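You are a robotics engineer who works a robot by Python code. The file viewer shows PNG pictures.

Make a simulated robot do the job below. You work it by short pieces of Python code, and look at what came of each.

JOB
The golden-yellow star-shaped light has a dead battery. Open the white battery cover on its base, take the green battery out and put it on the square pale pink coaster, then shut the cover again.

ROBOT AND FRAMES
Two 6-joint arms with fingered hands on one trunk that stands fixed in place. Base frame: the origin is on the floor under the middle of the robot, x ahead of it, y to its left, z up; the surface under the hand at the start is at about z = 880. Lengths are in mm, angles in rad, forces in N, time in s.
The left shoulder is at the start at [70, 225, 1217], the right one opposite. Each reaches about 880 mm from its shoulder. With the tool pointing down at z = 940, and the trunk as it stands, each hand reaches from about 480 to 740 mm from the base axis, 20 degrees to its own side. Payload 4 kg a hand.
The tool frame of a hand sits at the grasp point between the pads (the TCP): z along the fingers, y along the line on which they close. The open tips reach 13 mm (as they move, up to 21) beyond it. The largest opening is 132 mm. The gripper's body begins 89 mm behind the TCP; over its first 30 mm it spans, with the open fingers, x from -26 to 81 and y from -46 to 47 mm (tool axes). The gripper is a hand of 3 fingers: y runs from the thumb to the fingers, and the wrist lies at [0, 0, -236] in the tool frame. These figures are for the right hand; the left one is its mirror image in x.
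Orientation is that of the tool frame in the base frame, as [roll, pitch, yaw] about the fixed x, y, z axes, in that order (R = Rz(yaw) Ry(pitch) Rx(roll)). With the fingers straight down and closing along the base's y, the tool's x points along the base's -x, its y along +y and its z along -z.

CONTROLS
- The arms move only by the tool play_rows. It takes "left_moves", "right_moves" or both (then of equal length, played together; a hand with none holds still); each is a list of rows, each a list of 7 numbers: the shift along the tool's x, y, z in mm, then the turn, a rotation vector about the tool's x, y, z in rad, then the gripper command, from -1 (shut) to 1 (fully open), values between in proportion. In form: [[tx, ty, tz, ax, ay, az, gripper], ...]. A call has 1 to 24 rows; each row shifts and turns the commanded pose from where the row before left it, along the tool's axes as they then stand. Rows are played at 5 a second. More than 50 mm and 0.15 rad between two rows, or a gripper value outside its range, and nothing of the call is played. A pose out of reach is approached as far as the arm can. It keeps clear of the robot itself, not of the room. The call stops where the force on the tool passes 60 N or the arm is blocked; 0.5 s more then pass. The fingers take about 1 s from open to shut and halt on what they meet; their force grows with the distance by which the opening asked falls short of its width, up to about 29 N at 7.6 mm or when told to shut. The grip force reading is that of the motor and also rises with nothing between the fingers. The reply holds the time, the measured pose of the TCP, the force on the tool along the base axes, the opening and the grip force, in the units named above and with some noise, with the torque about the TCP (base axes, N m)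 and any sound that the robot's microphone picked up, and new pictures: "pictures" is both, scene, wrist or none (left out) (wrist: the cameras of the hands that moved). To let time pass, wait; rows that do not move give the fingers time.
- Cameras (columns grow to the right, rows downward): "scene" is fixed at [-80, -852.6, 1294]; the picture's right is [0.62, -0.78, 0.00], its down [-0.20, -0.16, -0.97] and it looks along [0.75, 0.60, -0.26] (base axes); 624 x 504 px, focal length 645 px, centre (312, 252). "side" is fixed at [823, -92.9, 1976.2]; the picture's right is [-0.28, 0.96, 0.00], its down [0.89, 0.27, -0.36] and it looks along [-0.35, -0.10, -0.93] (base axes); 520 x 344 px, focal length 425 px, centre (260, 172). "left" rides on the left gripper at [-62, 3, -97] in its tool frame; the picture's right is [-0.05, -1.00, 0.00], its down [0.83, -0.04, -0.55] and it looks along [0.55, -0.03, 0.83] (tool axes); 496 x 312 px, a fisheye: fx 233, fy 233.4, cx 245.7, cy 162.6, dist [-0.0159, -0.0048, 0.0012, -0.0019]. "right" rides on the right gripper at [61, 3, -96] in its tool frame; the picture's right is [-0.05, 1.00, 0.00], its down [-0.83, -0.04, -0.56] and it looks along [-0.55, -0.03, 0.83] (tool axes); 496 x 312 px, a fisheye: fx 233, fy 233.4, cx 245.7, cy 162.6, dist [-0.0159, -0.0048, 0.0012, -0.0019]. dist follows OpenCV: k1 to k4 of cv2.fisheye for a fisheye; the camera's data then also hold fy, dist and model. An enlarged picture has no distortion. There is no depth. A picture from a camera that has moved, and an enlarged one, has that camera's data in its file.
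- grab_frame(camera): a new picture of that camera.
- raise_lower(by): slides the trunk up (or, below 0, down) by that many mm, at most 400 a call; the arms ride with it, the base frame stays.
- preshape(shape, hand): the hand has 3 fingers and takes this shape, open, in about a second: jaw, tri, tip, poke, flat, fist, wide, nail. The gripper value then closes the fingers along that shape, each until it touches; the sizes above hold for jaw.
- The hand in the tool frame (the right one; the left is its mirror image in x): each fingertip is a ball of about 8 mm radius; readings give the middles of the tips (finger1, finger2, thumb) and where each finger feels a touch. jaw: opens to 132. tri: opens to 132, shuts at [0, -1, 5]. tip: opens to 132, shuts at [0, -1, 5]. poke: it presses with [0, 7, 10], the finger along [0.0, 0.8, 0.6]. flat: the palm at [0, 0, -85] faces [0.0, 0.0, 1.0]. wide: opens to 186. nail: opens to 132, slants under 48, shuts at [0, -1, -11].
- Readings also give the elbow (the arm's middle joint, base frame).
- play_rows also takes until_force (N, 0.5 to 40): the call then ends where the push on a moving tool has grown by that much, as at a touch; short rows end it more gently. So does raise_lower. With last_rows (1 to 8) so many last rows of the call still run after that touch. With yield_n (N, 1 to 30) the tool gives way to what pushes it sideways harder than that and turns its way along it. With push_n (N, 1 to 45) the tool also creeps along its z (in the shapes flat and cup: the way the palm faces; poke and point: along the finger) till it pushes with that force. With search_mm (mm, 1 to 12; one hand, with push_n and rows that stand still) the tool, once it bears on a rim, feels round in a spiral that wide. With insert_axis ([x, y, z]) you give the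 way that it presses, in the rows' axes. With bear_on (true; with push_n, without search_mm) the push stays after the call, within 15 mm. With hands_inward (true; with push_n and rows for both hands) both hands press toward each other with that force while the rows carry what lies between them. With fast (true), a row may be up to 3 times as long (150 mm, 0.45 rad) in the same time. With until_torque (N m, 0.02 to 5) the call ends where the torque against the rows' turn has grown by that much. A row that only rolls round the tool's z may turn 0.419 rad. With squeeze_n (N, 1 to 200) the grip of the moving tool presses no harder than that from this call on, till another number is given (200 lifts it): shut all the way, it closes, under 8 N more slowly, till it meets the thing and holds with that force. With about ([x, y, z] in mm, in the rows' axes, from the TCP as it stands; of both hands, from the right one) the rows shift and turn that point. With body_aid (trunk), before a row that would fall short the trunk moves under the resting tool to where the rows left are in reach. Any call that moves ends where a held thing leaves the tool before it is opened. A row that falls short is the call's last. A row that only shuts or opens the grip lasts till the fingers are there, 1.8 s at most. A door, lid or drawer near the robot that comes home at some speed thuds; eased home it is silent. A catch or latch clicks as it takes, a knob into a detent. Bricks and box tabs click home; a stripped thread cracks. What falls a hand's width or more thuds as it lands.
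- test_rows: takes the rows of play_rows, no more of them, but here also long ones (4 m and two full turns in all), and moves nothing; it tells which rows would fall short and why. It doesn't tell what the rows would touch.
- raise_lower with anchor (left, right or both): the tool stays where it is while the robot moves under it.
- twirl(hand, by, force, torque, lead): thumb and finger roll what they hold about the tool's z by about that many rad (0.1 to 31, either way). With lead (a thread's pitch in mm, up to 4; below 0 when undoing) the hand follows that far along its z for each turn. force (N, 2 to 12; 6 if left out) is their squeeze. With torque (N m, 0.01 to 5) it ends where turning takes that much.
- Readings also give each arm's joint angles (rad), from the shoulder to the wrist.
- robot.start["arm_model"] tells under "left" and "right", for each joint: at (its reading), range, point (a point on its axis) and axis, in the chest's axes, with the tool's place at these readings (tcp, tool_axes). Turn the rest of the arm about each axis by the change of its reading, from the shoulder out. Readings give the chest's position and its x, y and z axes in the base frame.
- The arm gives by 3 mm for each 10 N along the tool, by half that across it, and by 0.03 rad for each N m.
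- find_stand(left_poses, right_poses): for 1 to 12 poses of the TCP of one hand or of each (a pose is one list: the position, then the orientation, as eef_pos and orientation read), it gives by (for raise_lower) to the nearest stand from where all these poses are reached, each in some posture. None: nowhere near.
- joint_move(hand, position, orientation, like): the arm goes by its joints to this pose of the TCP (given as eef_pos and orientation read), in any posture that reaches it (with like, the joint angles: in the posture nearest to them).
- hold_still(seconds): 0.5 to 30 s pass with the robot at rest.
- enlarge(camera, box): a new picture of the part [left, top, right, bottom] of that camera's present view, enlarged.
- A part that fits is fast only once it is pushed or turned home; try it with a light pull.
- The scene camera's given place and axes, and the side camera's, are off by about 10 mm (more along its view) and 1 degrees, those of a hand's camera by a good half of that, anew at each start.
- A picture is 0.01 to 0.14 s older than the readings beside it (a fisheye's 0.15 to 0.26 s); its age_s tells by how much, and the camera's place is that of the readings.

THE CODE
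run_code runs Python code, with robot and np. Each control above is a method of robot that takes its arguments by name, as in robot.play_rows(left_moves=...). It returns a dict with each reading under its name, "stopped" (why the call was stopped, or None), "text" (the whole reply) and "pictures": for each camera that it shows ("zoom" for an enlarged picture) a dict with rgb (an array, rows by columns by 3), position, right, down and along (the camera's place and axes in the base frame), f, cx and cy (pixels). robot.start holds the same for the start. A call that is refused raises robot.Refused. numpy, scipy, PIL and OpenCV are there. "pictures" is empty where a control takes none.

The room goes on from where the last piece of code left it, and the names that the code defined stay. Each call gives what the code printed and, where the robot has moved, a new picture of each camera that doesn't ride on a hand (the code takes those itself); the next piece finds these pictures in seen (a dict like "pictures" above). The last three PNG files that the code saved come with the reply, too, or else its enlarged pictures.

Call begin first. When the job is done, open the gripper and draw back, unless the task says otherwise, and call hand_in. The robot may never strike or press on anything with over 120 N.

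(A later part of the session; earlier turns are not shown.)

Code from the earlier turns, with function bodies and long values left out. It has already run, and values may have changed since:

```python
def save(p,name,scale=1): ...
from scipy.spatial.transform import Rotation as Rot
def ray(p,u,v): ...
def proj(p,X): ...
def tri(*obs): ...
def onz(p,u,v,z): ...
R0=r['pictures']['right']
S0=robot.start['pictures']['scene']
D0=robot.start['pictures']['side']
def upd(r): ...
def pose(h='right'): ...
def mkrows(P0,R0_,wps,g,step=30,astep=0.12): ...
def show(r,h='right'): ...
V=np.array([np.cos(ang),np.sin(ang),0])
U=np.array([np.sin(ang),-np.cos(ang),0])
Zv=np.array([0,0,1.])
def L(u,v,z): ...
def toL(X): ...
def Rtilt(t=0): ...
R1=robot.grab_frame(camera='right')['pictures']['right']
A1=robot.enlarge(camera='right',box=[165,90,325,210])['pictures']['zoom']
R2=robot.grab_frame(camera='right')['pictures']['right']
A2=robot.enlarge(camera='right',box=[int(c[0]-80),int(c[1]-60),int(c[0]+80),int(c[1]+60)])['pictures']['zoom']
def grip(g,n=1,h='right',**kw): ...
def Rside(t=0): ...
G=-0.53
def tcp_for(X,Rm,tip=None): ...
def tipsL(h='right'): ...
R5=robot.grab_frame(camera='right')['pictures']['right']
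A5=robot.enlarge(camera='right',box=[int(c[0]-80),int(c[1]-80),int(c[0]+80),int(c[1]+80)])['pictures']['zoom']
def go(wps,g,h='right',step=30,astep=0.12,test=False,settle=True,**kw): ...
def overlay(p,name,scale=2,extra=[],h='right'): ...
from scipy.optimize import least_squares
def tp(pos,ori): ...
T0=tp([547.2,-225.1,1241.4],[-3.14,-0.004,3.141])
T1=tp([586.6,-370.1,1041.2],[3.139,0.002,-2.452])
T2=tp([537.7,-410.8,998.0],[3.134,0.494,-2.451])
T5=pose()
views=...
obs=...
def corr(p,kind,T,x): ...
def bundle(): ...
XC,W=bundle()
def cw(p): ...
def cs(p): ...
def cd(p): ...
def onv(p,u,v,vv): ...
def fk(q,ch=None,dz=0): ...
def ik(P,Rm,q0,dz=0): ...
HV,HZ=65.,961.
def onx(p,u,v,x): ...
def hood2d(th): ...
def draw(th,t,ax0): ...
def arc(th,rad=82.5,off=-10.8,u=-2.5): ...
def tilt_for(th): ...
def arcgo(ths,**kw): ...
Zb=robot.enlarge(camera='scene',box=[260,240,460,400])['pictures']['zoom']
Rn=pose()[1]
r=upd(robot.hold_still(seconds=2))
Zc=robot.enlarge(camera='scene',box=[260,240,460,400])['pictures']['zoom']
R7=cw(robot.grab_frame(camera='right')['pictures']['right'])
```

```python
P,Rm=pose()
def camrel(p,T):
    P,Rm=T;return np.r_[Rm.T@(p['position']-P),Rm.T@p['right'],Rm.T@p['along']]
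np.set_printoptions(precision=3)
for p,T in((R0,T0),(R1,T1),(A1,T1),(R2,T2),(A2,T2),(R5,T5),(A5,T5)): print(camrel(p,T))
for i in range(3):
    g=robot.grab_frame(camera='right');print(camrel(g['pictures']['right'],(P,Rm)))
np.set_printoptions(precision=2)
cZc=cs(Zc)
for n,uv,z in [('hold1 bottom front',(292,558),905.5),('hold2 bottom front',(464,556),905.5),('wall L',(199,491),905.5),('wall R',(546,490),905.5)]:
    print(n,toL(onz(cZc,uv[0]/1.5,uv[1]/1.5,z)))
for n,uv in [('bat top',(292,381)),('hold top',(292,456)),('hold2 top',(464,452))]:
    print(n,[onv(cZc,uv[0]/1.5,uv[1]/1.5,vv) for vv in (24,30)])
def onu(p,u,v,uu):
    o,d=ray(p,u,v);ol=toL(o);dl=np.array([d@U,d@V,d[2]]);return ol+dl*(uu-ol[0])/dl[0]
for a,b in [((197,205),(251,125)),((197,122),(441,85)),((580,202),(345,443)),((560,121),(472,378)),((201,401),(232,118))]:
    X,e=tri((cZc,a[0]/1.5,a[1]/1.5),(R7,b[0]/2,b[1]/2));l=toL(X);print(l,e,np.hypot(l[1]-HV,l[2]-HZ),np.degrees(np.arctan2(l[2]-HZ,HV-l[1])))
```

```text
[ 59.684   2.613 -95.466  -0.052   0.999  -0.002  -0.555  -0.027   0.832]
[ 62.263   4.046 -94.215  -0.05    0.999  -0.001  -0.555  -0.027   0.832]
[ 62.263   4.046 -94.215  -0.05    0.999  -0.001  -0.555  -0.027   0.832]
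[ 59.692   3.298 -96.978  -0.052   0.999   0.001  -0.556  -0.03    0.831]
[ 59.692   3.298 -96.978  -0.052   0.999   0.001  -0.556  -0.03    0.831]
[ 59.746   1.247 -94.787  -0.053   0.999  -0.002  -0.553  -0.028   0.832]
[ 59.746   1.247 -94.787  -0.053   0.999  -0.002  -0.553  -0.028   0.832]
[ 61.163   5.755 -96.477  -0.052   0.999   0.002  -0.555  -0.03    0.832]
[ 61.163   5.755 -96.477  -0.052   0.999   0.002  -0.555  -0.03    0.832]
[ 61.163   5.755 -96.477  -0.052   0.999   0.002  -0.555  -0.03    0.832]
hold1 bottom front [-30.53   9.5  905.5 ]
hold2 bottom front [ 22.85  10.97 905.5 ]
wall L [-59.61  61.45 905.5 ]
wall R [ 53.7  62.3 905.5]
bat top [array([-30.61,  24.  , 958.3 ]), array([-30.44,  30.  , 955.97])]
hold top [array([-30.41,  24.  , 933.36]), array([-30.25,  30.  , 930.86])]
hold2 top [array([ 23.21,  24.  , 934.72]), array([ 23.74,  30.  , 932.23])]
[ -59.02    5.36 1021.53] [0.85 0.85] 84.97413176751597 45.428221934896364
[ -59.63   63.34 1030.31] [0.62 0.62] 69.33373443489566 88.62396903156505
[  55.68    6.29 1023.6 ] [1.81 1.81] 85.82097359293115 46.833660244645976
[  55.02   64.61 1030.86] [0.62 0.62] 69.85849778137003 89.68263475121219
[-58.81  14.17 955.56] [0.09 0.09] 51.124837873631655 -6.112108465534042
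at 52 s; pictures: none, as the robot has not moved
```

```python
HE_p=np.array([61,3,-96.]);HE_r=np.array([-0.0517,0.9987,0.0]);HE_a=np.array([-0.555,-0.0285,0.8314])
HE_a/=np.linalg.norm(HE_a);HE_r-=HE_a*(HE_a@HE_r);HE_r/=np.linalg.norm(HE_r);HE_d=np.cross(HE_a,HE_r)
def corr(p,kind,T,x):
    q=dict(p)
    i={'w':0,'s':6,'d':12}[kind];dt=x[i:i+3];dr=x[i+3:i+6];Q=Rot.from_rotvec(dr).as_matrix()
    if kind=='w':
        q['position']=T[0]+T[1]@(HE_p+dt)
        for k,a in(('right',HE_r),('down',HE_d),('along',HE_a)): q[k]=T[1]@Q@a
        return q
    q['position']=np.array(p['position'])+dt
    for k in('right','down','along'): q[k]=Q@np.array(p[k])
    return q
T7=pose();views['R7']=(R7,'w',T7,2);views['Zc']=(Zc,'s',None,1.5)
obs['bulbL']['R7']=(504,123);obs['bulbR']['R7']=(515,366);obs['bulbR']['Zc']=(656,162);obs['bulbM']['Zc']=(465,33);obs['starlowL']['R7']=(453,66)
obs['starlowL']['Zc']=(185,268);obs['starlowR']['Zc']=(732,265);obs['c1']['R7']=(152,567);obs['c2']['R7']=(189,475)
obs['c4']['S0']=(557,402)
for n,a,b in [('hEL',(197,205),(251,125)),('hTL',(197,122),(441,85)),('hER',(580,202),(345,443)),('hTR',(560,121),(472,378))]: obs[n]=dict(Zc=a,R7=b)
XC,W=bundle()
R7=cw(R7);overlay(R7,'a.png',2,list(W.values()))
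a0=(toL(W['lidFL'])+toL(W['lidFR']))[1:]/2;b0=(toL(W['boxFLbot'])+toL(W['boxFRbot']))[1:]/2
a1=(toL(W['hTL'])+toL(W['hTR']))[1:]/2;b1=(toL(W['hEL'])+toL(W['hER']))[1:]/2
c=lambda p:p[0]+1j*p[1]
rot=(c(b1)-c(a1))/(c(b0)-c(a0));print(abs(rot),np.degrees(np.angle(rot)));rot/=abs(rot)
m0=(c(a0)+c(b0))/2;m1=(c(a1)+c(b1))/2;print('hinge',(m1-rot*m0)/(1-rot))
```

```text
rms 0.9102546157880066
[[  1.15  -0.2   -9.08  -0.49   0.02   0.22]
 [  8.48   8.86  -8.98   0.07   0.04  -0.01]
 [ -2.4  -18.38 -14.32   0.7   -0.11  -0.07]]
lidFR [ 56.59   0.56 957.76] [ 645.62 -395.5   957.76]
lidFL [-55.48   0.13 957.47] [ 574.21 -309.12  957.47]
lidBR [ 55.95  68.31 959.26] [ 697.6  -352.04  959.26]
lidBL [-55.89  69.72 958.22] [ 627.76 -264.67  958.22]
boxFRbot [ 56.91   0.61 902.93] [ 645.86 -395.72  902.93]
boxFLbot [-55.26  -0.47 903.16] [ 573.9  -309.67  903.16]
starlowL [-59.99 120.72 959.18] [ 664.6  -229.16  959.18]
starlowR [124.27 125.76 957.63] [ 785.35 -368.43  957.63]
bulbR [ 95.92 115.95 996.46] [ 759.78 -352.74  996.46]
bulbL [-33.17 115.1  996.6 ] [ 677.26 -253.47  996.6 ]
bulbM [  32.17  116.71 1040.64] [ 719.94 -302.96 1040.64]
c1 [ 200.91 -146.68  882.56] [ 623.3  -600.46  882.56]
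c2 [146.41 -74.91 881.2 ] [ 644.22 -512.81  881.2 ]
c3 [220.1  -18.74 882.15] [ 734.39 -534.16  882.15]
c4 [271.16 -91.11 886.76] [ 710.81 -619.54  886.76]
LIGHT [ 87.08  62.34 900.77] [ 712.72 -379.9   900.77]
plus [  8.78  35.81 959.07] [ 642.55 -336.18  959.07]
hEL [ -55.3     6.86 1017.01] [ 579.53 -304.99 1017.01]
hTL [ -55.51   60.67 1026.88] [ 621.01 -270.7  1026.88]
hER [  57.12    7.61 1017.17] [ 651.41 -391.44 1017.17]
hTR [  56.99   64.2  1025.05] [ 695.08 -355.45 1025.05]
1.0245850674292714 -80.58119340586845
hinge (71.30662117089717+955.5046568035864j)
at 52 s; pictures: a.png
```

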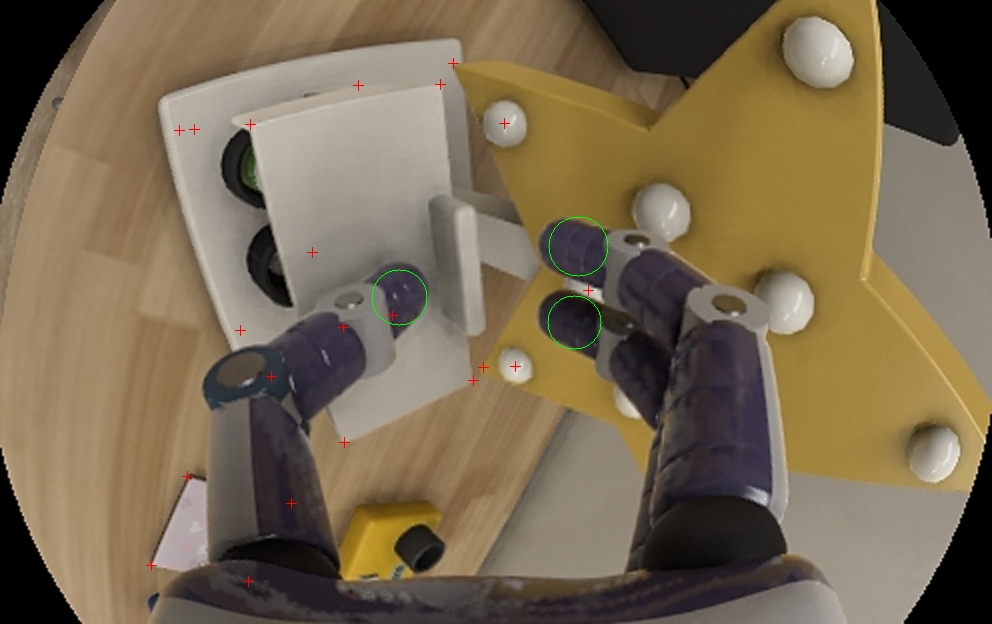

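```python
tipobs=[(R5,2,(0,-23.8,3.7),(402,291)),(R5,2,(12,23.3,5.2),(567,245)),(R5,2,(-12,23.3,5.2),(565,316)),(R1,2,(0,-75,4),(251,302)),(R1,2,(12,74,5),(728,245)),
(A5,2,(12,23.3,5.2),(594,534)),(A5,2,(-12,23.3,5.2),(581,718))]
TI=(np.zeros(3),np.eye(3))
def bundle(verbose=True,sv=1.2):
    names=list(obs);Ts=[];vi={}
    for v,(p,k,T,s) in views.items():
        if k=='w':
            for i,T_ in enumerate(Ts):
                if T_ is T: vi[v]=i
            if v not in vi: vi[v]=len(Ts);Ts.append(T)
    X0=[tri(*[(corr(*views[v][:3],XC),uv[0]/views[v][3],uv[1]/views[v][3]) for v,uv in obs[n].items()])[0] for n in names]
    n0=18+6*len(Ts)
    def f(x):
        cv={};out=[]
        for v,(p,k,T,s) in views.items():
            if k=='w':
                d=x[18+6*vi[v]:24+6*vi[v]];T=(T[0]+d[:3],Rot.from_rotvec(d[3:]).as_matrix()@T[1])
            cv[v]=corr(p,k,T,x)
        for j,n in enumerate(names):
            X=x[n0+3*j:n0+3+3*j]
            for v,uv in obs[n].items():
                p=cv[v];e=proj(p,X)-np.array(uv)/views[v][3]
                dist=np.linalg.norm(X-p['position']);sig=np.hypot(0.8,0.5*p['f']/dist)
                out+=list(e/sig)
        for p,s,t,uv in tipobs:
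            e=proj(corr(p,'w',TI,x),t)-np.array(uv)/s;out+=list(e/(0.6*p['f']/130))
        out+=list(x[0:3]/8)+list(x[3:6]/0.01)+list(x[6:9]/10)+list(x[9:12]/0.017)+list(x[12:15]/10)+list(x[15:18]/0.017)
        out+=list((x[18:n0].reshape(-1,6)/[sv,sv,sv,.003,.003,.003]).ravel())
        return np.array(out)
    s=least_squares(f,np.r_[XC,np.zeros(n0-18),np.ravel(X0)],loss='soft_l1',x_scale='jac')
    print('rms',np.sqrt(np.mean(s.fun**2)));print(np.round(s.x[:n0].reshape(-1,6)*[1,1,1,57.3,57.3,57.3],2))
    W={n:s.x[n0+3*j:n0+3+3*j] for j,n in enumerate(names)}
    if verbose:
        for n in W: print(n,toL(W[n]),W[n])
    return s.x[:18],W
XC,W=bundle()
R7=cw(R7);overlay(R7,'a.png',2,list(W.values()))
def hingefit():
    a0=(toL(W['lidFL'])+toL(W['lidFR']))[1:]/2;b0=(toL(W['boxFLbot'])+toL(W['boxFRbot']))[1:]/2
    a1=(toL(W['hTL'])+toL(W['hTR']))[1:]/2;b1=(toL(W['hEL'])+toL(W['hER']))[1:]/2
    c=lambda p:p[0]+1j*p[1]
    rot=(c(b1)-c(a1))/(c(b0)-c(a0));print(abs(rot),np.degrees(np.angle(rot)));rot/=abs(rot)
    m0=(c(a0)+c(b0))/2;m1=(c(a1)+c(b1))/2;print('hinge',(m1-rot*m0)/(1-rot))
hingefit()
```

```text
rms 0.7549807710238039
[[  2.79   1.67 -17.04  -0.25   0.46  -0.13]
 [ -0.81   0.26   3.08  -0.29   0.1    0.29]
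 [ -3.51  -8.76  -0.64   0.34  -0.03   0.27]
 [  0.2    0.38   0.12  -0.01  -0.01   0.05]
 [ -1.17  -0.25  -1.25  -0.07   0.05   0.05]
 [  0.87   0.03   0.57   0.03   0.01  -0.09]
 [  0.49  -0.5   -0.44   0.02  -0.03  -0.02]
 [ -0.48   0.42   0.71   0.04  -0.01  -0.03]]
lidFR [ 55.84  -2.42 962.04] [ 642.85 -396.81  962.04]
lidFL [-57.65  -3.52 961.34] [ 570.02 -309.76  961.34]
lidBR [ 54.62  66.69 962.93] [ 695.5  -352.03  962.93]
lidBL [-58.56  66.9  961.71] [ 623.89 -264.4   961.71]
boxFRbot [ 56.28  -2.69 906.45] [ 642.91 -397.32  906.45]
boxFLbot [-57.19  -4.59 906.34] [ 569.49 -310.8   906.34]
starlowL [-63.08 118.51 962.28] [ 660.93 -228.17  962.28]
starlowR [123.58 124.05 961.71] [ 783.59 -368.98  961.71]
bulbR [  95.15  115.4  1000.59] [ 758.87 -352.49 1000.59]
bulbL [-35.73 114.48 999.95] [ 675.16 -251.88  999.95]
bulbM [  30.11  116.08 1045.09] [ 718.15 -301.77 1045.09]
c1 [ 203.13 -150.86  886.98] [ 621.48 -604.83  886.98]
c2 [147.49 -78.63 885.07] [ 642.04 -516.01  885.07]
c3 [221.7  -21.38 886.2 ] [ 733.36 -537.08  886.2 ]
c4 [273.85 -94.68 891.61] [ 709.76 -623.89  891.61]
LIGHT [ 86.55  59.61 904.3 ] [ 710.27 -381.21  904.3 ]
plus [  7.21  32.9  963.03] [ 639.31 -336.81  963.03]
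hEL [ -57.83    3.08 1021.67] [ 575.   -305.43 1021.67]
hTL [ -58.42   58.65 1031.08] [ 617.59 -269.74 1031.08]
hER [  56.12    4.58 1022.4 ] [ 648.43 -392.59 1022.4 ]
hTR [  55.69   62.28 1030.03] [ 692.77 -355.66 1030.03]
1.0356667928791474 -80.75366013982642
hinge (68.66265857604314+959.3226732849166j)
at 52 s; pictures: a.png
```

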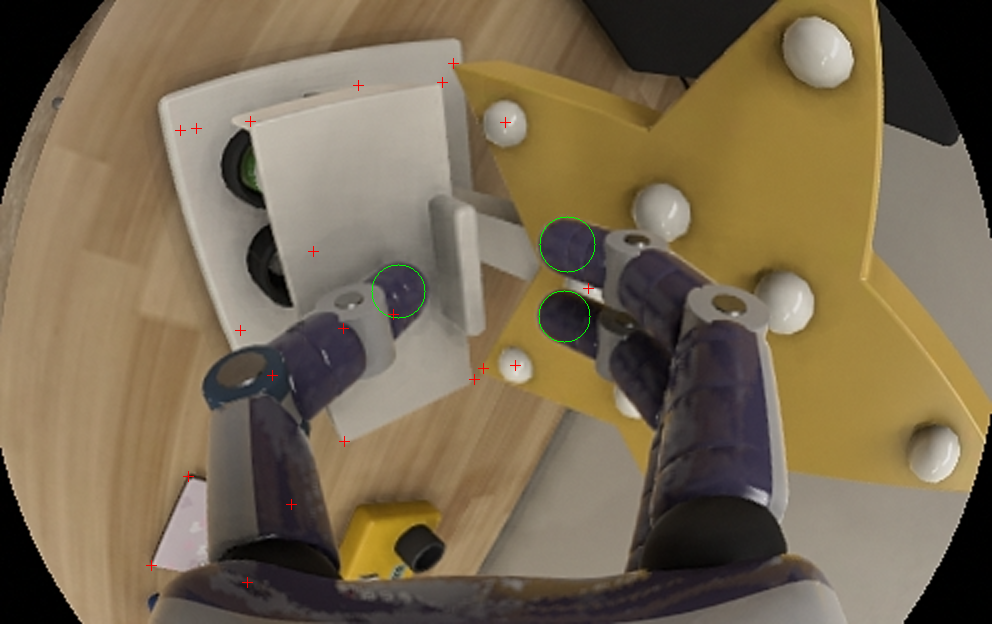

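```python
HV,HZ=67.5,959.5
Rk=Rside(0.9)
def pol(a,rad,u=-1): a=np.radians(a);return L(u,HV-rad*np.cos(a),HZ+rad*np.sin(a))
def thumbpol():
    t=tipsL()[2];return t,np.degrees(np.arctan2(t[2]-HZ,HV-t[1])),np.hypot(t[2]-HZ,HV-t[1])
r=go([(tcp_for(L(-1,0,1046),Rn),Rn),(tcp_for(L(-1,-30,1040),Rk),Rk),(tcp_for(L(-1,-28,1004),Rk),Rk),(tcp_for(pol(32,86),Rk),Rk)],G,step=8,astep=0.05)
print(thumbpol())
r=go([(tcp_for(pol(a,86),Rk),Rk) for a in np.arange(34,57,2)],G,step=4,until_force=3)
print(thumbpol())
R8=cw(robot.grab_frame(camera='right')['pictures']['right']);overlay(R8,'a.png',2,list(W.values()))
```

```text
stopped None | t 56.7 pos [ 613.5 -346.7 1026.7] L [  -1.51    6.67 1026.7 ] ori [ 2.24 -0.    2.26] F [-0.5, 0.6, 0.3] M [0.0, 0.02, 0.0] w 30.8 ff 0.0
stopped None | t 57.2 pos [ 613.5 -346.8 1026.7] L [  -1.43    6.61 1026.7 ] ori [ 2.24 -0.    2.26] F [-0.7, -0.2, -0.8] M [0.01, -0.01, -0.01] w 30.8 ff 0.0
(array([  -1.53,   -5.74, 1004.73]), np.float64(31.697185465090623), np.float64(86.07524145808034))
stopped stopped in row 11 (right hand): the force on the tool changed by as much as was asked; the commanded pose now lies on the row's line, as far along as the tool got | t 60.0 pos [ 627.6 -335.4 1046.5] L [  -1.31   24.74 1046.5 ] ori [2.25 0.   2.26] F [-0.6, -1.8, -3.0] M [-0.02, -0.01, -0.02] w 32.9 ff 0.1
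    right_touch [None, None, [0.0, -19.2, 2.9]]
   >> ["stopped in row 11 (right hand): the force on the tool changed by as much as was asked; the commanded pose now lies on the row's line, as far along as the tool got"]
stopped None | t 60.5 pos [ 627.2 -335.7 1046.1] L [  -1.33   24.24 1046.1 ] ori [2.25 0.   2.26] F [-1.9, -1.3, -2.9] M [0.04, 0.03, 0.06] w 31.4 ff 0.1
    right_touch [None, None, [-0.2, -17.9, 3.0]]
(array([  -1.63,   11.47, 1024.16]), np.float64(49.08994675810355), np.float64(85.55467708273238))
at 60 s; pictures: scene, side, a.png
```

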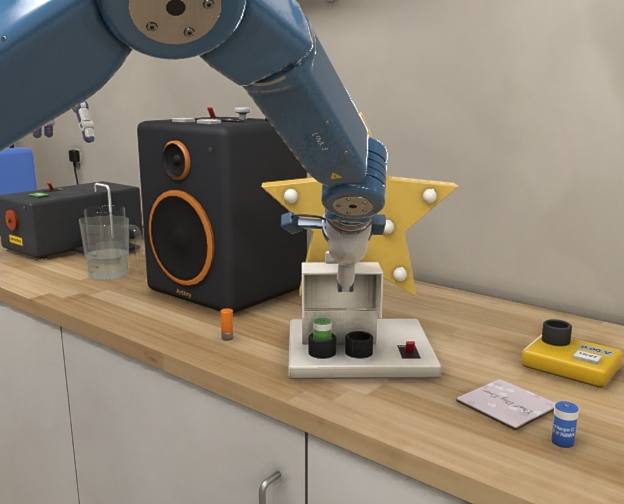

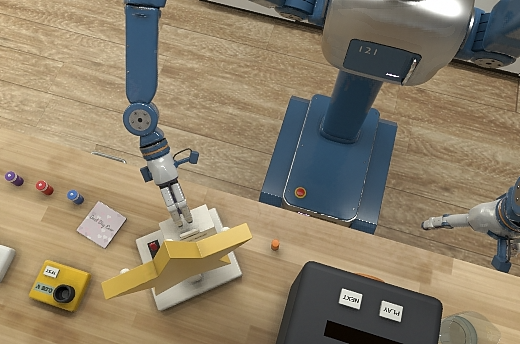

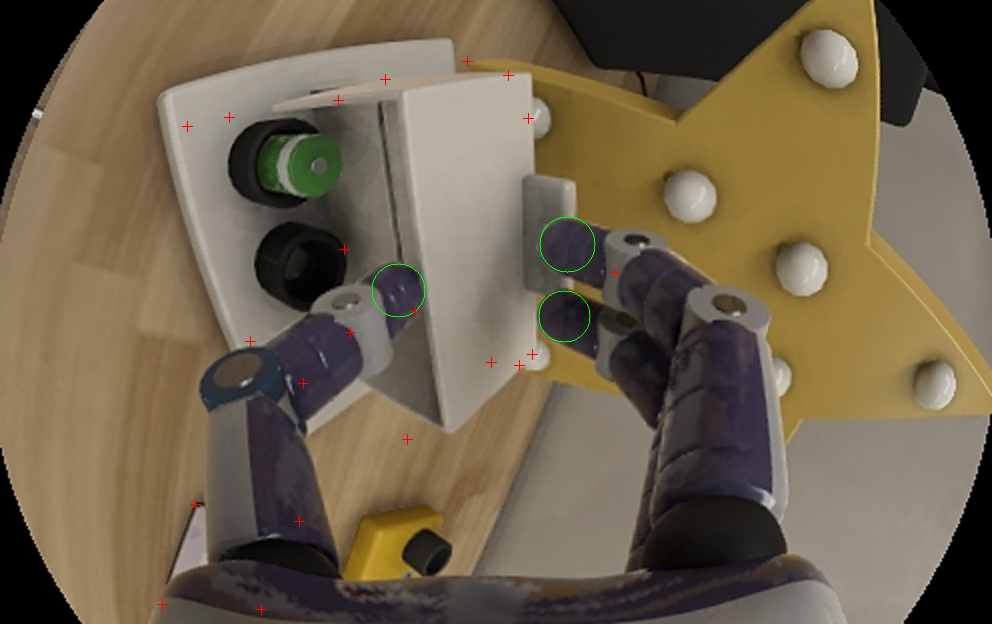

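```python
def snap(name,X=None,half=70,file=None):
    T=pose()
    if X is None:
        p=robot.grab_frame(camera='right')['pictures']['right']
    else:
        c=proj(corr(R5,'w',T,XC),X);c=np.clip(c,[half,half],[496-half,312-half])
        p=robot.enlarge(camera='right',box=[int(c[0]-half),int(c[1]-half),int(c[0]+half),int(c[1]+half)])['pictures']['zoom']
    shots[name]=(p,T);q=corr(p,'w',T,XC)
    if file: save(q,file,2)
    return q
shots={}
r=go([(tcp_for(L(-1,-10,1010),Rk),Rk)],G,step=5)
B1=snap('B1',L(-29,30,950),75,'a.png')
r=go([(tcp_for(L(10,-55,975),Rk),Rk)],G,step=8)
B2=snap('B2',L(-29,30,960),75,'b.png')
Zd=robot.enlarge(camera='scene',box=[260,240,460,400])['pictures']['zoom'];save(Zd,'c.png',1.5)
```

```text
stopped None | t 62.0 pos [ 610.7 -350.5 1031.9] L [  -0.35    2.1  1031.9 ] ori [ 2.24 -0.01  2.25] F [0.2, 0.1, -0.8] M [-0.02, -0.01, 0.03] w 30.0 ff 0.1
stopped None | t 62.5 pos [ 610.8 -350.3 1032.1] L [  -0.44    2.3  1032.1 ] ori [ 2.24 -0.01  2.25] F [-0.2, 0.2, -0.6] M [0.0, 0.01, -0.01] w 30.0 ff 0.1
stopped None | t 64.5 pos [ 585.2 -387.3  995. ] L [ 11.93 -40.96 995.  ] ori [ 2.25 -0.01  2.27] F [-0.2, 0.3, 0.1] M [-0.01, -0.02, -0.01] w 30.1 ff 0.1
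   >> ['right hand out of reach, approached as far as the arm can: row 8 (row 8: the arm is stretched; short by 4.0 mm and 0.0 rad)']
stopped None | t 65.0 pos [ 585.3 -387.   995. ] L [ 11.76 -40.69 995.  ] ori [ 2.25 -0.01  2.27] F [0.8, -0.6, 0.3] M [0.01, 0.02, -0.01] w 30.1 ff 0.0
at 65 s; pictures: scene, side, a.png, b.png, c.png
```

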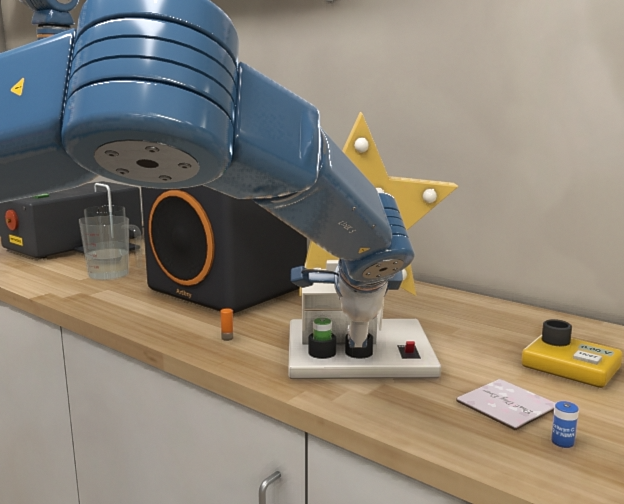

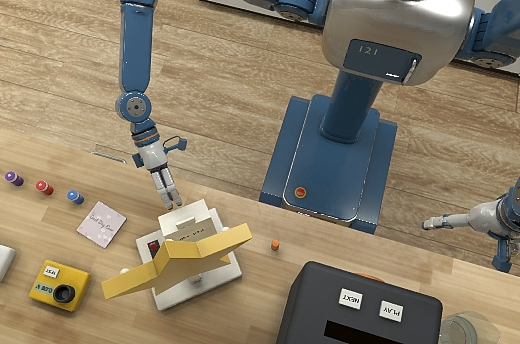

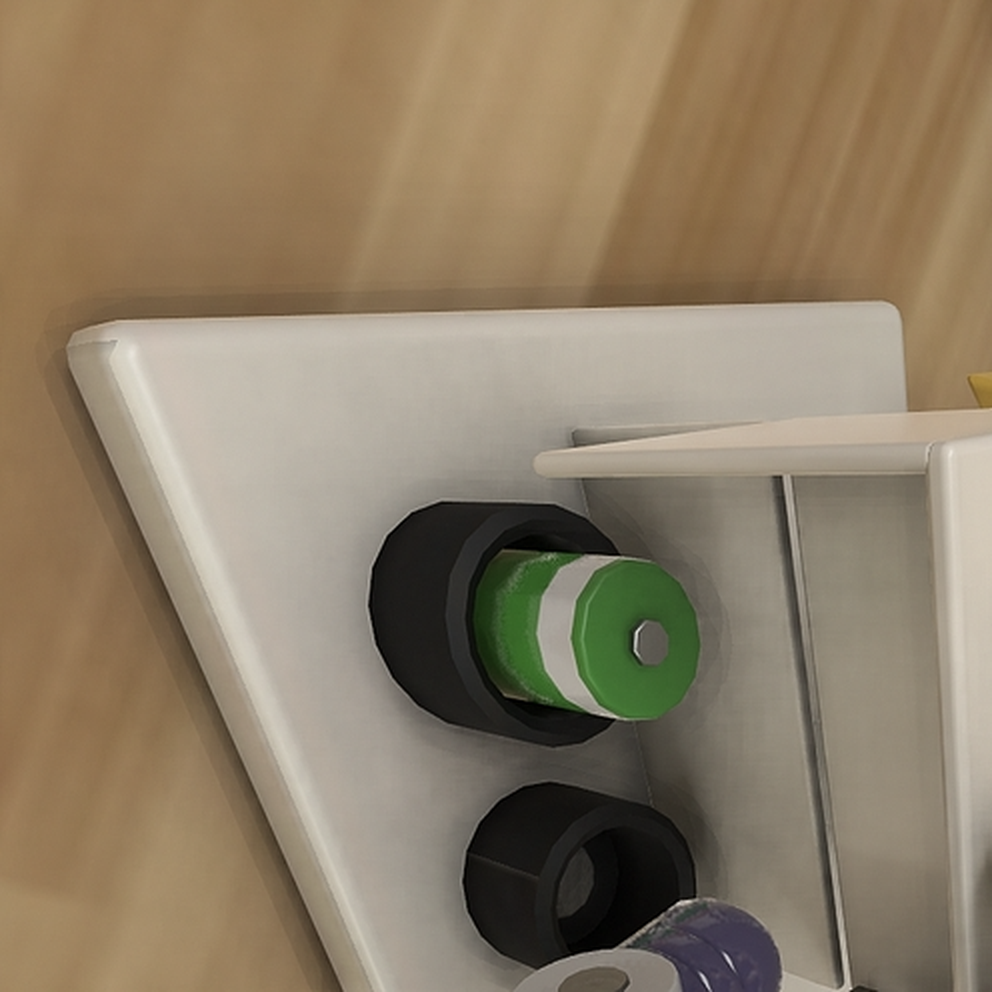

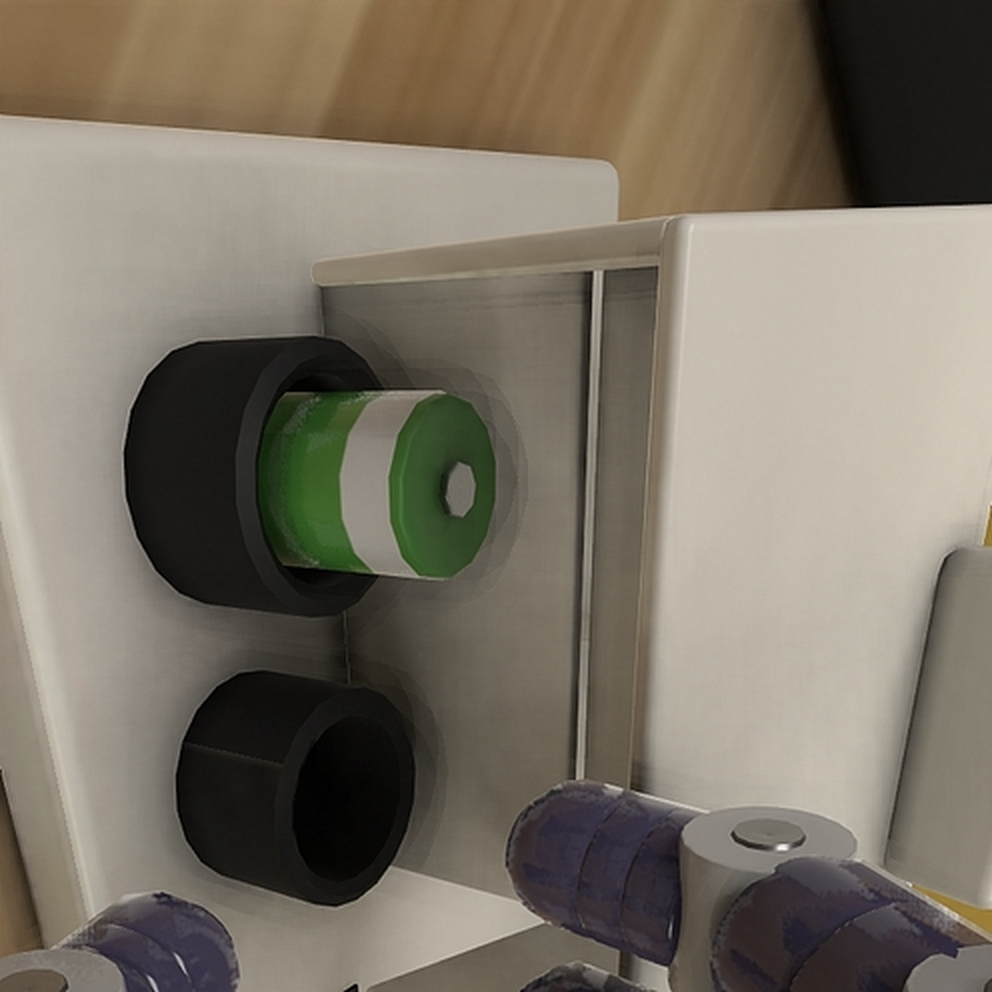

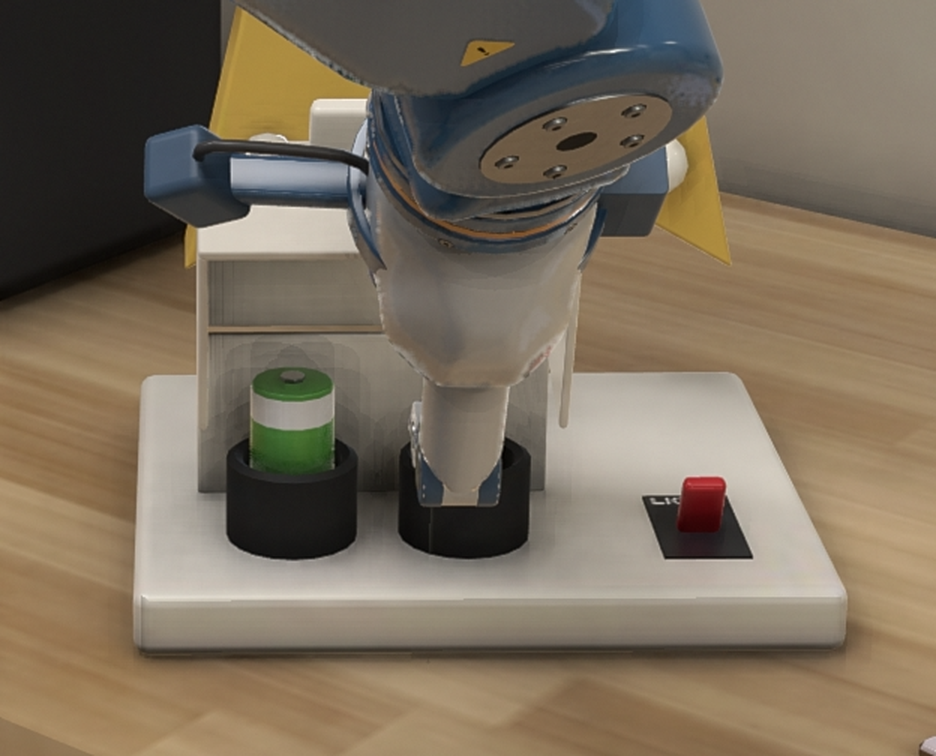

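```python
def hoodang(p,u,v,uu=-58,off=36.5):
    l=onu(p,u,v,uu);return l,np.degrees(np.arctan2(l[2]-HZ,HV-l[1]))+off,np.hypot(l[2]-HZ,HV-l[1])
print('R8',hoodang(R8,403/2,92/2))
print('B1',hoodang(B1,940/2,447/2))
print('B2',hoodang(B2,680/2,220/2))
def edgeang(p,u,v,rad=89.2,off=36.5):
    best=min((abs(proj(p,pol(a,rad,-58))[1]-v),a+off) for a in np.arange(-40,75,0.1));return best
print('Zc',edgeang(cs(Zc),0,203/1.5),'Zd',edgeang(cs(Zd),0,254/1.5))
r=upd(robot.hold_still(seconds=4));show(r)
Ze=robot.enlarge(camera='scene',box=[260,240,460,400])['pictures']['zoom'];save(Ze,'c.png',1.5)
X,e=tri((B1,651/2,643/2),(B2,460/2,489/2),(cs(Zd),292/1.5,376/1.5));print('nub',toL(X),e)
X,e=tri((B1,651/2,643/2),(B2,460/2,489/2));print('nub',toL(X),e)
```

```text
R8 (array([ -58.  ,   11.79, 1035.81]), np.float64(90.36745652275947), np.float64(94.4798127552657))
B1 (array([ -58.  ,    3.7 , 1040.83]), np.float64(88.38684504410887), np.float64(103.36873043097442))
B2 (array([-58.  ,  13.72, 998.86]), np.float64(72.69921866589831), np.float64(66.64954992703508))
Zc (np.float64(0.00012399343609104108), np.float64(81.0000000000012)) Zd (np.float64(0.05175209485670962), np.float64(70.60000000000105))
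stopped None | t 69.0 pos [ 585.4 -386.9  995.1] L [ 11.75 -40.55 995.1 ] ori [ 2.25 -0.01  2.27] F [-0.6, -0.3, 0.4] M [0.04, -0.03, 0.03] w 30.1 ff 0.1
nub [-28.23  32.05 956.37] [0.35 0.26 0.47]
nub [-27.82  32.87 955.6 ] [0.1 0.1]
at 69 s; pictures: scene, side, c.png
```

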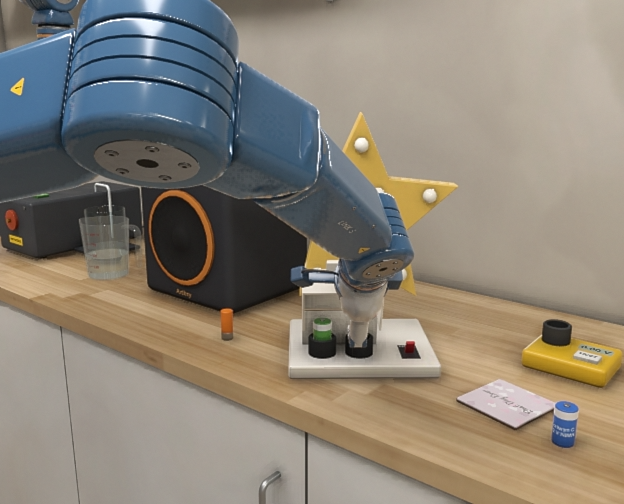

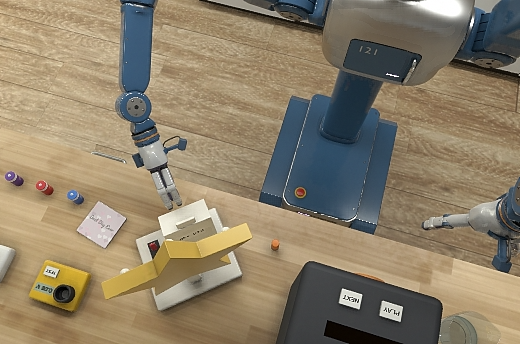

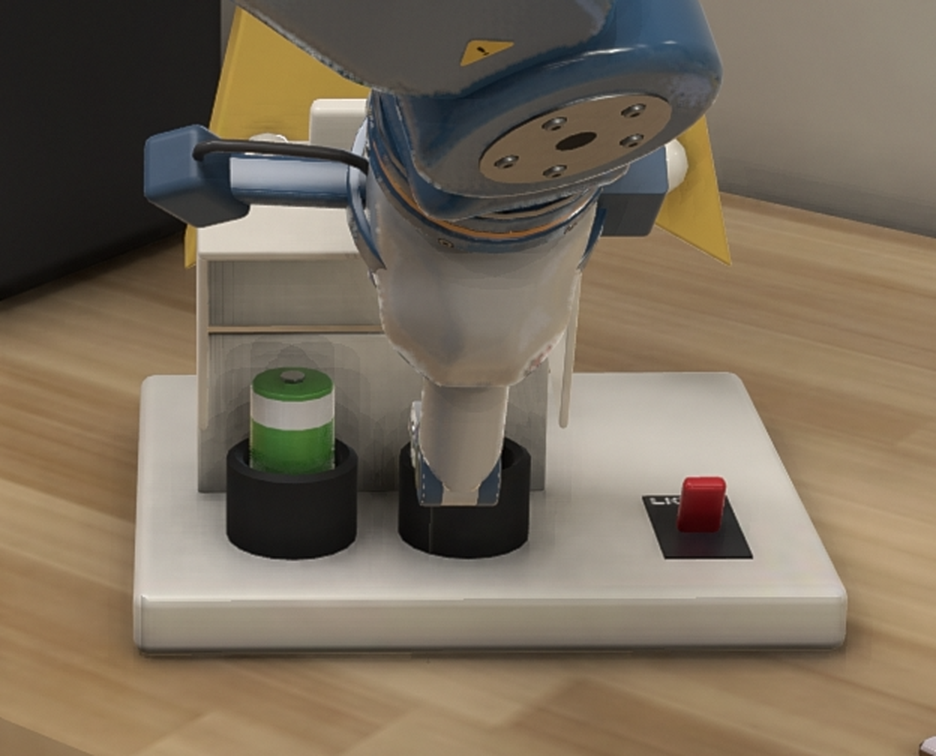

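```python
P,Rm=pose();R6c=corr(R5,'w',(P,Rm),XC)
tj2=onx(R6c,349/2,300/2,8);tj1=onx(R6c,238/2,372/2,11);fj2=onx(R6c,636/2,240/2,20);fj1=onx(R6c,729/2,305/2,22)
print(tj2,tj1,fj2,fj1)
BAT=np.array([-28.2,32.3]);BTOP=954.5;HTOP=931.
M_L=np.stack([U,V,Zv],1)   # L-frame axes in base
def handspheres(yt,yf1,yf2):
    S=[]
    for x,yy,tip,j2,j1,base in((0,yt,(-23.8,3.7),tj2[1:],tj1[1:],(-28,-90)),(12,yf1,(23.5,5.2),fj2[1:],fj1[1:],(28,-90)),(-12,yf2,(23.5,5.2),fj2[1:],fj1[1:],(28,-90))):
        d=yy-tip[0]
        ch=[((tip[0]+d,tip[1]),8),((j2[0]+0.9*d,j2[1]),9),((j1[0]+0.5*d,j1[1]),11),(base,11)]
        for (a,ra),(b,rb) in zip(ch[:-1],ch[1:]):
            for s in np.linspace(0,1,5):
                p=np.array(a)+(np.array(b)-np.array(a))*s;S.append([x,p[0],p[1],ra+(rb-ra)*s])
    for x in(-14,0,14):
        for y in(-34,-17,0,17,34):
            for z in(-101,-125): S.append([x,y,z,13])
    for x in (40,55,68):
        for z in (-102,-115): S.append([x,3,z,15])
    return np.array(S)
boxes={'wallL':([-58.5,14,960],[-55.5,70,1031]),'wallR':([53,14,960],[56,70,1031]),'front':([-58.5,14,1028],[56,70,1031.5]),'back':([-58.5,63,904],[56,70,1031]),
'base':([-78,-18,880],[138,175,905]),'switch':([88,25,904],[102,45,927])}
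def clear(Pl,Rl,S,detail=False):
    C=Pl+S[:,:3]@Rl.T;out={}
    for n,(lo,hi) in boxes.items():
        q=np.maximum(np.array(lo)-C,C-np.array(hi));d=np.linalg.norm(np.maximum(q,0),axis=1)+np.minimum(q.max(1),0)-S[:,3];out[n]=d.min()
    for n,c in(('h1',BAT),('h2',np.array([25.5,32.5]))):
        q=np.stack([np.linalg.norm(C[:,:2]-c,axis=1)-20.5,C[:,2]-HTOP],1);out[n]=(np.linalg.norm(np.maximum(q,0),axis=1)+np.minimum(q.max(1),0)-S[:,3]).min()
    return out if detail else min(out.values())
def RL(psi,t,spin):
    # approach azimuth psi from +V toward -U, tilt t from vertical, spin about tool z (0: camera below/front, thumb on the right)
    a=np.array([-np.sin(psi),np.cos(psi),0]);z=a*np.sin(t)-np.array([0,0,1])*np.cos(t);y=np.array([-np.cos(psi),-np.sin(psi),0]);x=np.cross(y,z)
    return np.stack([x,y,z],1)@Rot.from_rotvec([0,0,spin]).as_matrix()
def grasp3(Rl):
    # thumb radial to the axis; both fingers on the cylinder
    best=None
    def f(v):
        Pl=np.array([v[0],v[1],0]);h=v[2]
        tips=np.array([[0,-h,3.7],[12,h,5.2],[-12,h,5.2]])@Rl.T+Pl
        return np.linalg.norm(tips[:,:2]-BAT,axis=1)-21
    v0=np.r_[BAT-(Rl@np.array([0,2,4.5]))[:2],19]
    s=least_squares(f,v0);v=s.x;h=v[2]
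    tips=np.array([[0,-h,3.7],[12,h,5.2],[-12,h,5.2]])@Rl.T
    z=(939+953)/2-(tips[:,2].max()+tips[:,2].min())/2
    return np.array([v[0],v[1],z]),h,np.ptp(tips[:,2]),tips[0,2]-tips[1:,2].mean()
outl=[]
for psi in np.radians(np.arange(0,91,5)):
  for t in np.arange(0.3,1.25,0.05):
    for sp0 in (0,np.pi):
      for ds in np.radians(np.arange(-40,41,5)):
        Rl=RL(psi,t,sp0+ds)
        if abs(Rl[2,0])*24>15 or abs(Rl[2,1])>0.4: continue
        Pl,h,spread,dth=grasp3(Rl)
        if spread>15: continue
        S=handspheres(-h,h,h)
        cl=[clear(Pl+[0,0,dz],Rl,S,True) for dz in (0,14,28)]
        c=min(min(v for k,v in d.items() if k not in('h1','h2')) for d in cl)
        outl.append((c,np.degrees(psi),t,np.degrees(sp0+ds),spread,dth,{k:round(min(d[k] for d in cl),1) for k in cl[0]}))
outl.sort(key=lambda o:-o[0])
for o in outl[:15]: print(np.array(o[:6]),{k:float(v) for k,v in o[6].items()})
```

```text
[  8.   -34.03 -13.43] [ 11.   -50.41 -46.07] [ 20.    38.16 -11.39] [ 22.    46.78 -46.04]
[-8.31  0.    0.65 -5.   14.47  3.29] {'wallL': -8.3, 'wallR': 22.3, 'front': 2.9, 'back': 15.2, 'base': 25.8, 'switch': 81.4, 'h1': -0.2, 'h2': 14.0}
[ -8.34   0.     0.45 -10.    10.28   4.31] {'wallL': -8.3, 'wallR': 21.0, 'front': -8.3, 'back': 15.5, 'base': 27.9, 'switch': 83.7, 'h1': 1.9, 'h2': 14.9}
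[-8.37  0.    0.6  -5.   13.5   3.18] {'wallL': -8.4, 'wallR': 21.6, 'front': 0.3, 'back': 14.8, 'base': 26.3, 'switch': 81.7, 'h1': 0.3, 'h2': 13.9}
[-8.39  5.    0.65 -5.   14.47  3.29] {'wallL': -8.4, 'wallR': 19.0, 'front': 0.1, 'back': 17.0, 'base': 25.8, 'switch': 79.8, 'h1': -0.2, 'h2': 14.0}
[ -8.45   5.     0.45 -10.    10.28   4.31] {'wallL': -8.4, 'wallR': 19.9, 'front': -8.3, 'back': 17.3, 'base': 27.9, 'switch': 83.1, 'h1': 1.9, 'h2': 15.1}
[ -8.47   0.     0.5  -10.    11.33   4.59] {'wallL': -8.5, 'wallR': 21.0, 'front': -7.7, 'back': 15.9, 'base': 27.3, 'switch': 83.6, 'h1': 1.3, 'h2': 15.1}
[-8.48  5.    0.6  -5.   13.5   3.18] {'wallL': -8.5, 'wallR': 18.8, 'front': -2.0, 'back': 16.5, 'base': 26.3, 'switch': 80.2, 'h1': 0.3, 'h2': 14.0}
[ -8.52   5.     0.5  -10.    11.33   4.59] {'wallL': -8.5, 'wallR': 19.7, 'front': -8.1, 'back': 17.7, 'base': 27.3, 'switch': 82.8, 'h1': 1.3, 'h2': 15.3}
[-8.53  0.    0.55 -5.   12.5   3.07] {'wallL': -8.5, 'wallR': 21.1, 'front': -2.1, 'back': 14.4, 'base': 26.8, 'switch': 81.9, 'h1': 0.8, 'h2': 13.8}
[-8.57  5.    0.55 -5.   12.5   3.07] {'wallL': -8.6, 'wallR': 18.8, 'front': -3.8, 'back': 16.1, 'base': 26.8, 'switch': 80.6, 'h1': 0.8, 'h2': 13.9}
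[ -8.59   5.     0.55 -10.    12.35   4.86] {'wallL': -8.6, 'wallR': 19.4, 'front': -6.9, 'back': 18.1, 'base': 26.8, 'switch': 82.5, 'h1': 0.8, 'h2': 15.5}
[ -8.61   0.     0.55 -10.    12.35   4.86] {'wallL': -8.6, 'wallR': 21.1, 'front': -6.4, 'back': 16.3, 'base': 26.8, 'switch': 83.4, 'h1': 0.8, 'h2': 15.3}
[-8.65  5.    0.5  -5.   11.46  2.95] {'wallL': -8.6, 'wallR': 18.9, 'front': -6.4, 'back': 15.7, 'base': 27.3, 'switch': 81.0, 'h1': 1.3, 'h2': 13.8}
[-8.65  0.    0.55 10.   12.35 -2.29] {'wallL': -8.6, 'wallR': 24.4, 'front': -6.8, 'back': 8.9, 'base': 26.8, 'switch': 79.0, 'h1': 0.8, 'h2': 9.9}
[-8.66 40.    0.7  20.   14.94 -7.67] {'wallL': -8.7, 'wallR': -1.1, 'front': -5.6, 'back': 12.0, 'base': 25.5, 'switch': 56.8, 'h1': -0.5, 'h2': 6.8}
at 69 s; pictures: none, as the robot has not moved
```

```python
def grasp2(Rl,zc=947):
    xs=12 if Rl[2,0]<0 else -12     # lower finger
    from scipy.optimize import brentq
    h=brentq(lambda h:np.linalg.norm((Rl@np.array([xs,2*h,1.5]))[:2])-42,5,40)
    mid=np.array([xs/2,0,4.45]);Pl=np.r_[BAT,zc]-Rl@mid
    tips=np.array([[0,-h,3.7],[xs,h,5.2],[-xs,8,5.2],[-xs,h,5.2]])@Rl.T+Pl
    return Pl,h,xs,tips
def batclear(C,dz=0):
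    q=np.stack([np.linalg.norm(C[:,:2]-BAT,axis=1)-13,C[:,2]-955.5-dz],1);return np.linalg.norm(np.maximum(q,0),axis=1)+np.minimum(q.max(1),0)-8
outl=[]
for psi in np.radians(np.arange(20,61,5)):
  for t in (1.0,1.1,1.2,1.3,1.4):
    for sp0 in (0,np.pi):
      for ds in np.radians(np.arange(-25,26,5)):
        Rl=RL(psi,t,sp0+ds)
        Pl,h,xs,tips=grasp2(Rl)
        dzp=tips[1,2]-tips[0,2]
        if abs(dzp)>5: continue
        cu=batclear(tips[2:]).min()
        S=handspheres(-h,h if xs>0 else 8,8 if xs>0 else h);So=handspheres(-h-7,h+7,h+7)
        cl=[clear(Pl+[0,0,dz],Rl,S,True) for dz in (0,14,28)]+[clear(Pl,Rl,So,True)]
        c=min(min(v for k,v in d.items() if k not in('h1','h2')) for d in cl)
        outl.append((c,np.degrees(psi),t,np.degrees(sp0+ds),dzp,cu,{k:round(min(d[k] for d in cl),1) for k in cl[0]}))
outl.sort(key=lambda o:-o[0])
for sp in (0,1):
    for o in [o for o in outl if (o[3]>90)==sp][:16]: print(np.array(o[:6]),{k:float(v) for k,v in o[6].items()})
    print()
```

```text
[-1.08 35.    1.4  20.    2.21  2.74] {'wallL': -1.1, 'wallR': 1.5, 'front': 15.1, 'back': 8.0, 'base': 27.6, 'switch': 37.0, 'h1': 6.4, 'h2': 1.7}
[-2.2  40.    1.3  20.    2.    2.23] {'wallL': -1.4, 'wallR': -2.2, 'front': 12.7, 'back': 6.3, 'base': 30.7, 'switch': 37.9, 'h1': 6.5, 'h2': 4.9}
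[-2.42 40.    1.4  20.    2.21  2.74] {'wallL': 0.5, 'wallR': -2.4, 'front': 15.2, 'back': 6.0, 'base': 27.6, 'switch': 35.8, 'h1': 6.4, 'h2': 1.6}
[-2.63 40.    1.4  15.   -1.41  2.55] {'wallL': -0.7, 'wallR': -2.6, 'front': 17.6, 'back': 5.6, 'base': 32.0, 'switch': 37.4, 'h1': 7.3, 'h2': 6.0}
[-2.78 35.    1.4  15.   -1.41  2.55] {'wallL': -2.8, 'wallR': 1.3, 'front': 17.4, 'back': 7.6, 'base': 32.0, 'switch': 38.4, 'h1': 7.3, 'h2': 6.1}
[-3.09 40.    1.4  10.   -4.97  2.21] {'wallL': -2.2, 'wallR': -3.1, 'front': 20.0, 'back': 5.2, 'base': 30.6, 'switch': 39.6, 'h1': 5.5, 'h2': 9.5}
[-3.33 30.    1.4  20.    2.21  2.74] {'wallL': -3.3, 'wallR': 3.3, 'front': 14.9, 'back': 10.1, 'base': 27.6, 'switch': 39.5, 'h1': 6.4, 'h2': 2.0}
[-3.51 35.    1.3  20.    2.    2.23] {'wallL': -3.5, 'wallR': 1.4, 'front': 12.5, 'back': 8.3, 'base': 30.7, 'switch': 39.0, 'h1': 6.5, 'h2': 4.9}
[-3.79 40.    1.3  15.   -1.53  2.05] {'wallL': -2.8, 'wallR': -3.8, 'front': 15.0, 'back': 5.7, 'base': 33.0, 'switch': 40.0, 'h1': 7.2, 'h2': 7.9}
[-3.88 40.    1.2  20.    1.78  1.54] {'wallL': -3.9, 'wallR': -3.7, 'front': 9.8, 'back': 6.5, 'base': 30.9, 'switch': 40.6, 'h1': 6.7, 'h2': 6.4}
[-3.91 35.    1.4  10.   -4.97  2.21] {'wallL': -3.9, 'wallR': -0.4, 'front': 19.8, 'back': 7.1, 'base': 31.5, 'switch': 40.4, 'h1': 5.5, 'h2': 9.5}
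[-4.15 45.    1.4  20.    2.21  2.74] {'wallL': 1.9, 'wallR': -4.1, 'front': 15.3, 'back': 4.2, 'base': 27.6, 'switch': 34.2, 'h1': 6.4, 'h2': 1.6}
[-4.35 30.    1.4  15.   -1.41  2.55] {'wallL': -4.3, 'wallR': 2.8, 'front': 17.1, 'back': 9.6, 'base': 32.0, 'switch': 40.5, 'h1': 7.3, 'h2': 6.1}
[-4.36 35.    1.3  15.   -1.53  2.05] {'wallL': -4.4, 'wallR': -0.7, 'front': 14.7, 'back': 7.6, 'base': 33.0, 'switch': 40.9, 'h1': 7.2, 'h2': 7.9}
[-4.59 40.    1.2  15.   -1.64  1.36] {'wallL': -4.6, 'wallR': -3.3, 'front': 12.7, 'back': 5.7, 'base': 33.1, 'switch': 43.3, 'h1': 7.2, 'h2': 9.3}
[-4.8  45.    1.4  15.   -1.41  2.55] {'wallL': 0.6, 'wallR': -4.8, 'front': 17.7, 'back': 3.7, 'base': 27.9, 'switch': 36.1, 'h1': 7.3, 'h2': 6.0}

[  2.38  35.     1.4  160.     2.21   2.74] {'wallL': 2.7, 'wallR': 2.4, 'front': 3.6, 'back': 5.8, 'base': 28.5, 'switch': 52.5, 'h1': 6.4, 'h2': 14.1}
[  1.8   35.     1.3  165.    -1.53   2.05] {'wallL': 2.4, 'wallR': 2.1, 'front': 1.8, 'back': 4.4, 'base': 33.0, 'switch': 52.8, 'h1': 7.2, 'h2': 12.4}
[  1.65  35.     1.4  165.    -1.41   2.55] {'wallL': 2.5, 'wallR': 1.6, 'front': 6.3, 'back': 6.0, 'base': 32.2, 'switch': 49.2, 'h1': 7.3, 'h2': 11.7}
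[  1.39  30.     1.4  160.     2.21   2.74] {'wallL': 1.4, 'wallR': 4.9, 'front': 4.5, 'back': 7.7, 'base': 28.4, 'switch': 54.2, 'h1': 6.4, 'h2': 13.6}
[  1.24  35.     1.4  170.    -4.97   2.21] {'wallL': 2.3, 'wallR': 1.2, 'front': 9.3, 'back': 5.4, 'base': 31.5, 'switch': 46.2, 'h1': 5.5, 'h2': 8.9}
[  1.14  30.     1.4  165.    -1.41   2.55] {'wallL': 1.1, 'wallR': 3.9, 'front': 6.8, 'back': 7.7, 'base': 32.2, 'switch': 51.0, 'h1': 7.3, 'h2': 11.1}
[  1.09  30.     1.3  165.    -1.53   2.05] {'wallL': 1.1, 'wallR': 4.8, 'front': 2.0, 'back': 5.6, 'base': 33.0, 'switch': 54.3, 'h1': 7.2, 'h2': 11.9}
[  0.92  30.     1.4  170.    -4.97   2.21] {'wallL': 0.9, 'wallR': 3.3, 'front': 9.6, 'back': 6.9, 'base': 31.5, 'switch': 48.2, 'h1': 5.5, 'h2': 8.7}
[  0.2   30.     1.2  170.    -5.     1.04] {'wallL': 0.4, 'wallR': 4.7, 'front': 0.2, 'back': 3.2, 'base': 31.5, 'switch': 54.5, 'h1': 5.5, 'h2': 10.0}
[ -0.28  40.     1.3  165.    -1.53   2.05] {'wallL': 3.6, 'wallR': -0.3, 'front': -0.0, 'back': 3.3, 'base': 33.0, 'switch': 51.5, 'h1': 7.2, 'h2': 13.2}
[ -0.43  25.     1.3  160.     2.     2.23] {'wallL': -0.4, 'wallR': 7.9, 'front': 0.7, 'back': 7.5, 'base': 30.7, 'switch': 59.8, 'h1': 6.5, 'h2': 13.9}
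[ -0.49  25.     1.4  160.     2.21   2.74] {'wallL': -0.5, 'wallR': 7.4, 'front': 6.3, 'back': 9.8, 'base': 28.4, 'switch': 56.7, 'h1': 6.4, 'h2': 13.3}
[ -0.55  30.     1.3  160.     2.     2.23] {'wallL': 1.4, 'wallR': 6.0, 'front': -0.5, 'back': 6.3, 'base': 30.7, 'switch': 57.7, 'h1': 6.5, 'h2': 14.3}
[ -0.59  40.     1.4  160.     2.21   2.74] {'wallL': 3.8, 'wallR': -0.6, 'front': 3.6, 'back': 3.9, 'base': 28.7, 'switch': 50.1, 'h1': 6.4, 'h2': 14.8}
[ -0.67  35.     1.3  160.     2.     2.23] {'wallL': 2.7, 'wallR': 3.0, 'front': -0.7, 'back': 5.3, 'base': 30.7, 'switch': 56.4, 'h1': 6.5, 'h2': 14.9}
[ -0.84  25.     1.4  165.    -1.41   2.55] {'wallL': -0.8, 'wallR': 6.5, 'front': 8.3, 'back': 9.2, 'base': 32.2, 'switch': 53.7, 'h1': 7.3, 'h2': 10.8}
at 69 s; pictures: none, as the robot has not moved
```

```python
Zs2=cd(robot.enlarge(camera='side',box=[100,90,220,210])['pictures']['zoom'])
P,Rm=pose()
ex=[P+Rm@np.array([x,0,z]) for x in(-80,-60,-40,0,40,80) for z in(-90,-120,-150,-180,-236)]
overlay(Zs2,'a.png',2,ex)
cD0=cd(D0);cS0=cs(S0)
for uv in [(0,127),(130,163),(260,203),(400,245)]: print('edge',onz(cD0,*uv,881))
print('blue',tri((cS0,566,406),(cD0,72,195)),'red',onz(cD0,41,185,930),'purple',onz(cD0,10,176,930))
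print('yellow box',[onz(cD0,*uv,905) for uv in [(45,259),(90,274),(76,312),(28,296)]])
print('coaster',[onz(cD0,*uv,886) for uv in [(92,201),(127,217),(107,248),(77,230)]])
Zs3=cd(robot.enlarge(camera='side',box=[0,140,160,320])['pictures']['zoom']);save(Zs3,'b.png',2)
print(Zs2['rgb'].shape)
```

```text
edge [ 499.64 -970.1   881.  ]
edge [ 494.27 -570.71  881.  ]
edge [ 499.97 -192.07  881.  ]
edge [502.91 187.86 881.  ]
blue (array([ 634.16, -657.02,  928.82]), array([0.75, 0.75])) red [ 633.18 -745.97  930.  ] purple [ 634.22 -834.92  930.  ]
yellow box [array([ 802.38, -660.83,  905.  ]), array([ 803.47, -538.03,  905.  ]), array([ 894.68, -531.98,  905.  ]), array([ 894.68, -658.93,  905.  ])]
coaster [array([ 626.65, -622.2 ,  886.  ]), array([ 640.17, -515.55,  886.  ]), array([ 730.7 , -532.05,  886.  ]), array([ 710.16, -625.98,  886.  ])]
(344, 520, 3)
at 69 s; pictures: a.png, b.png
```

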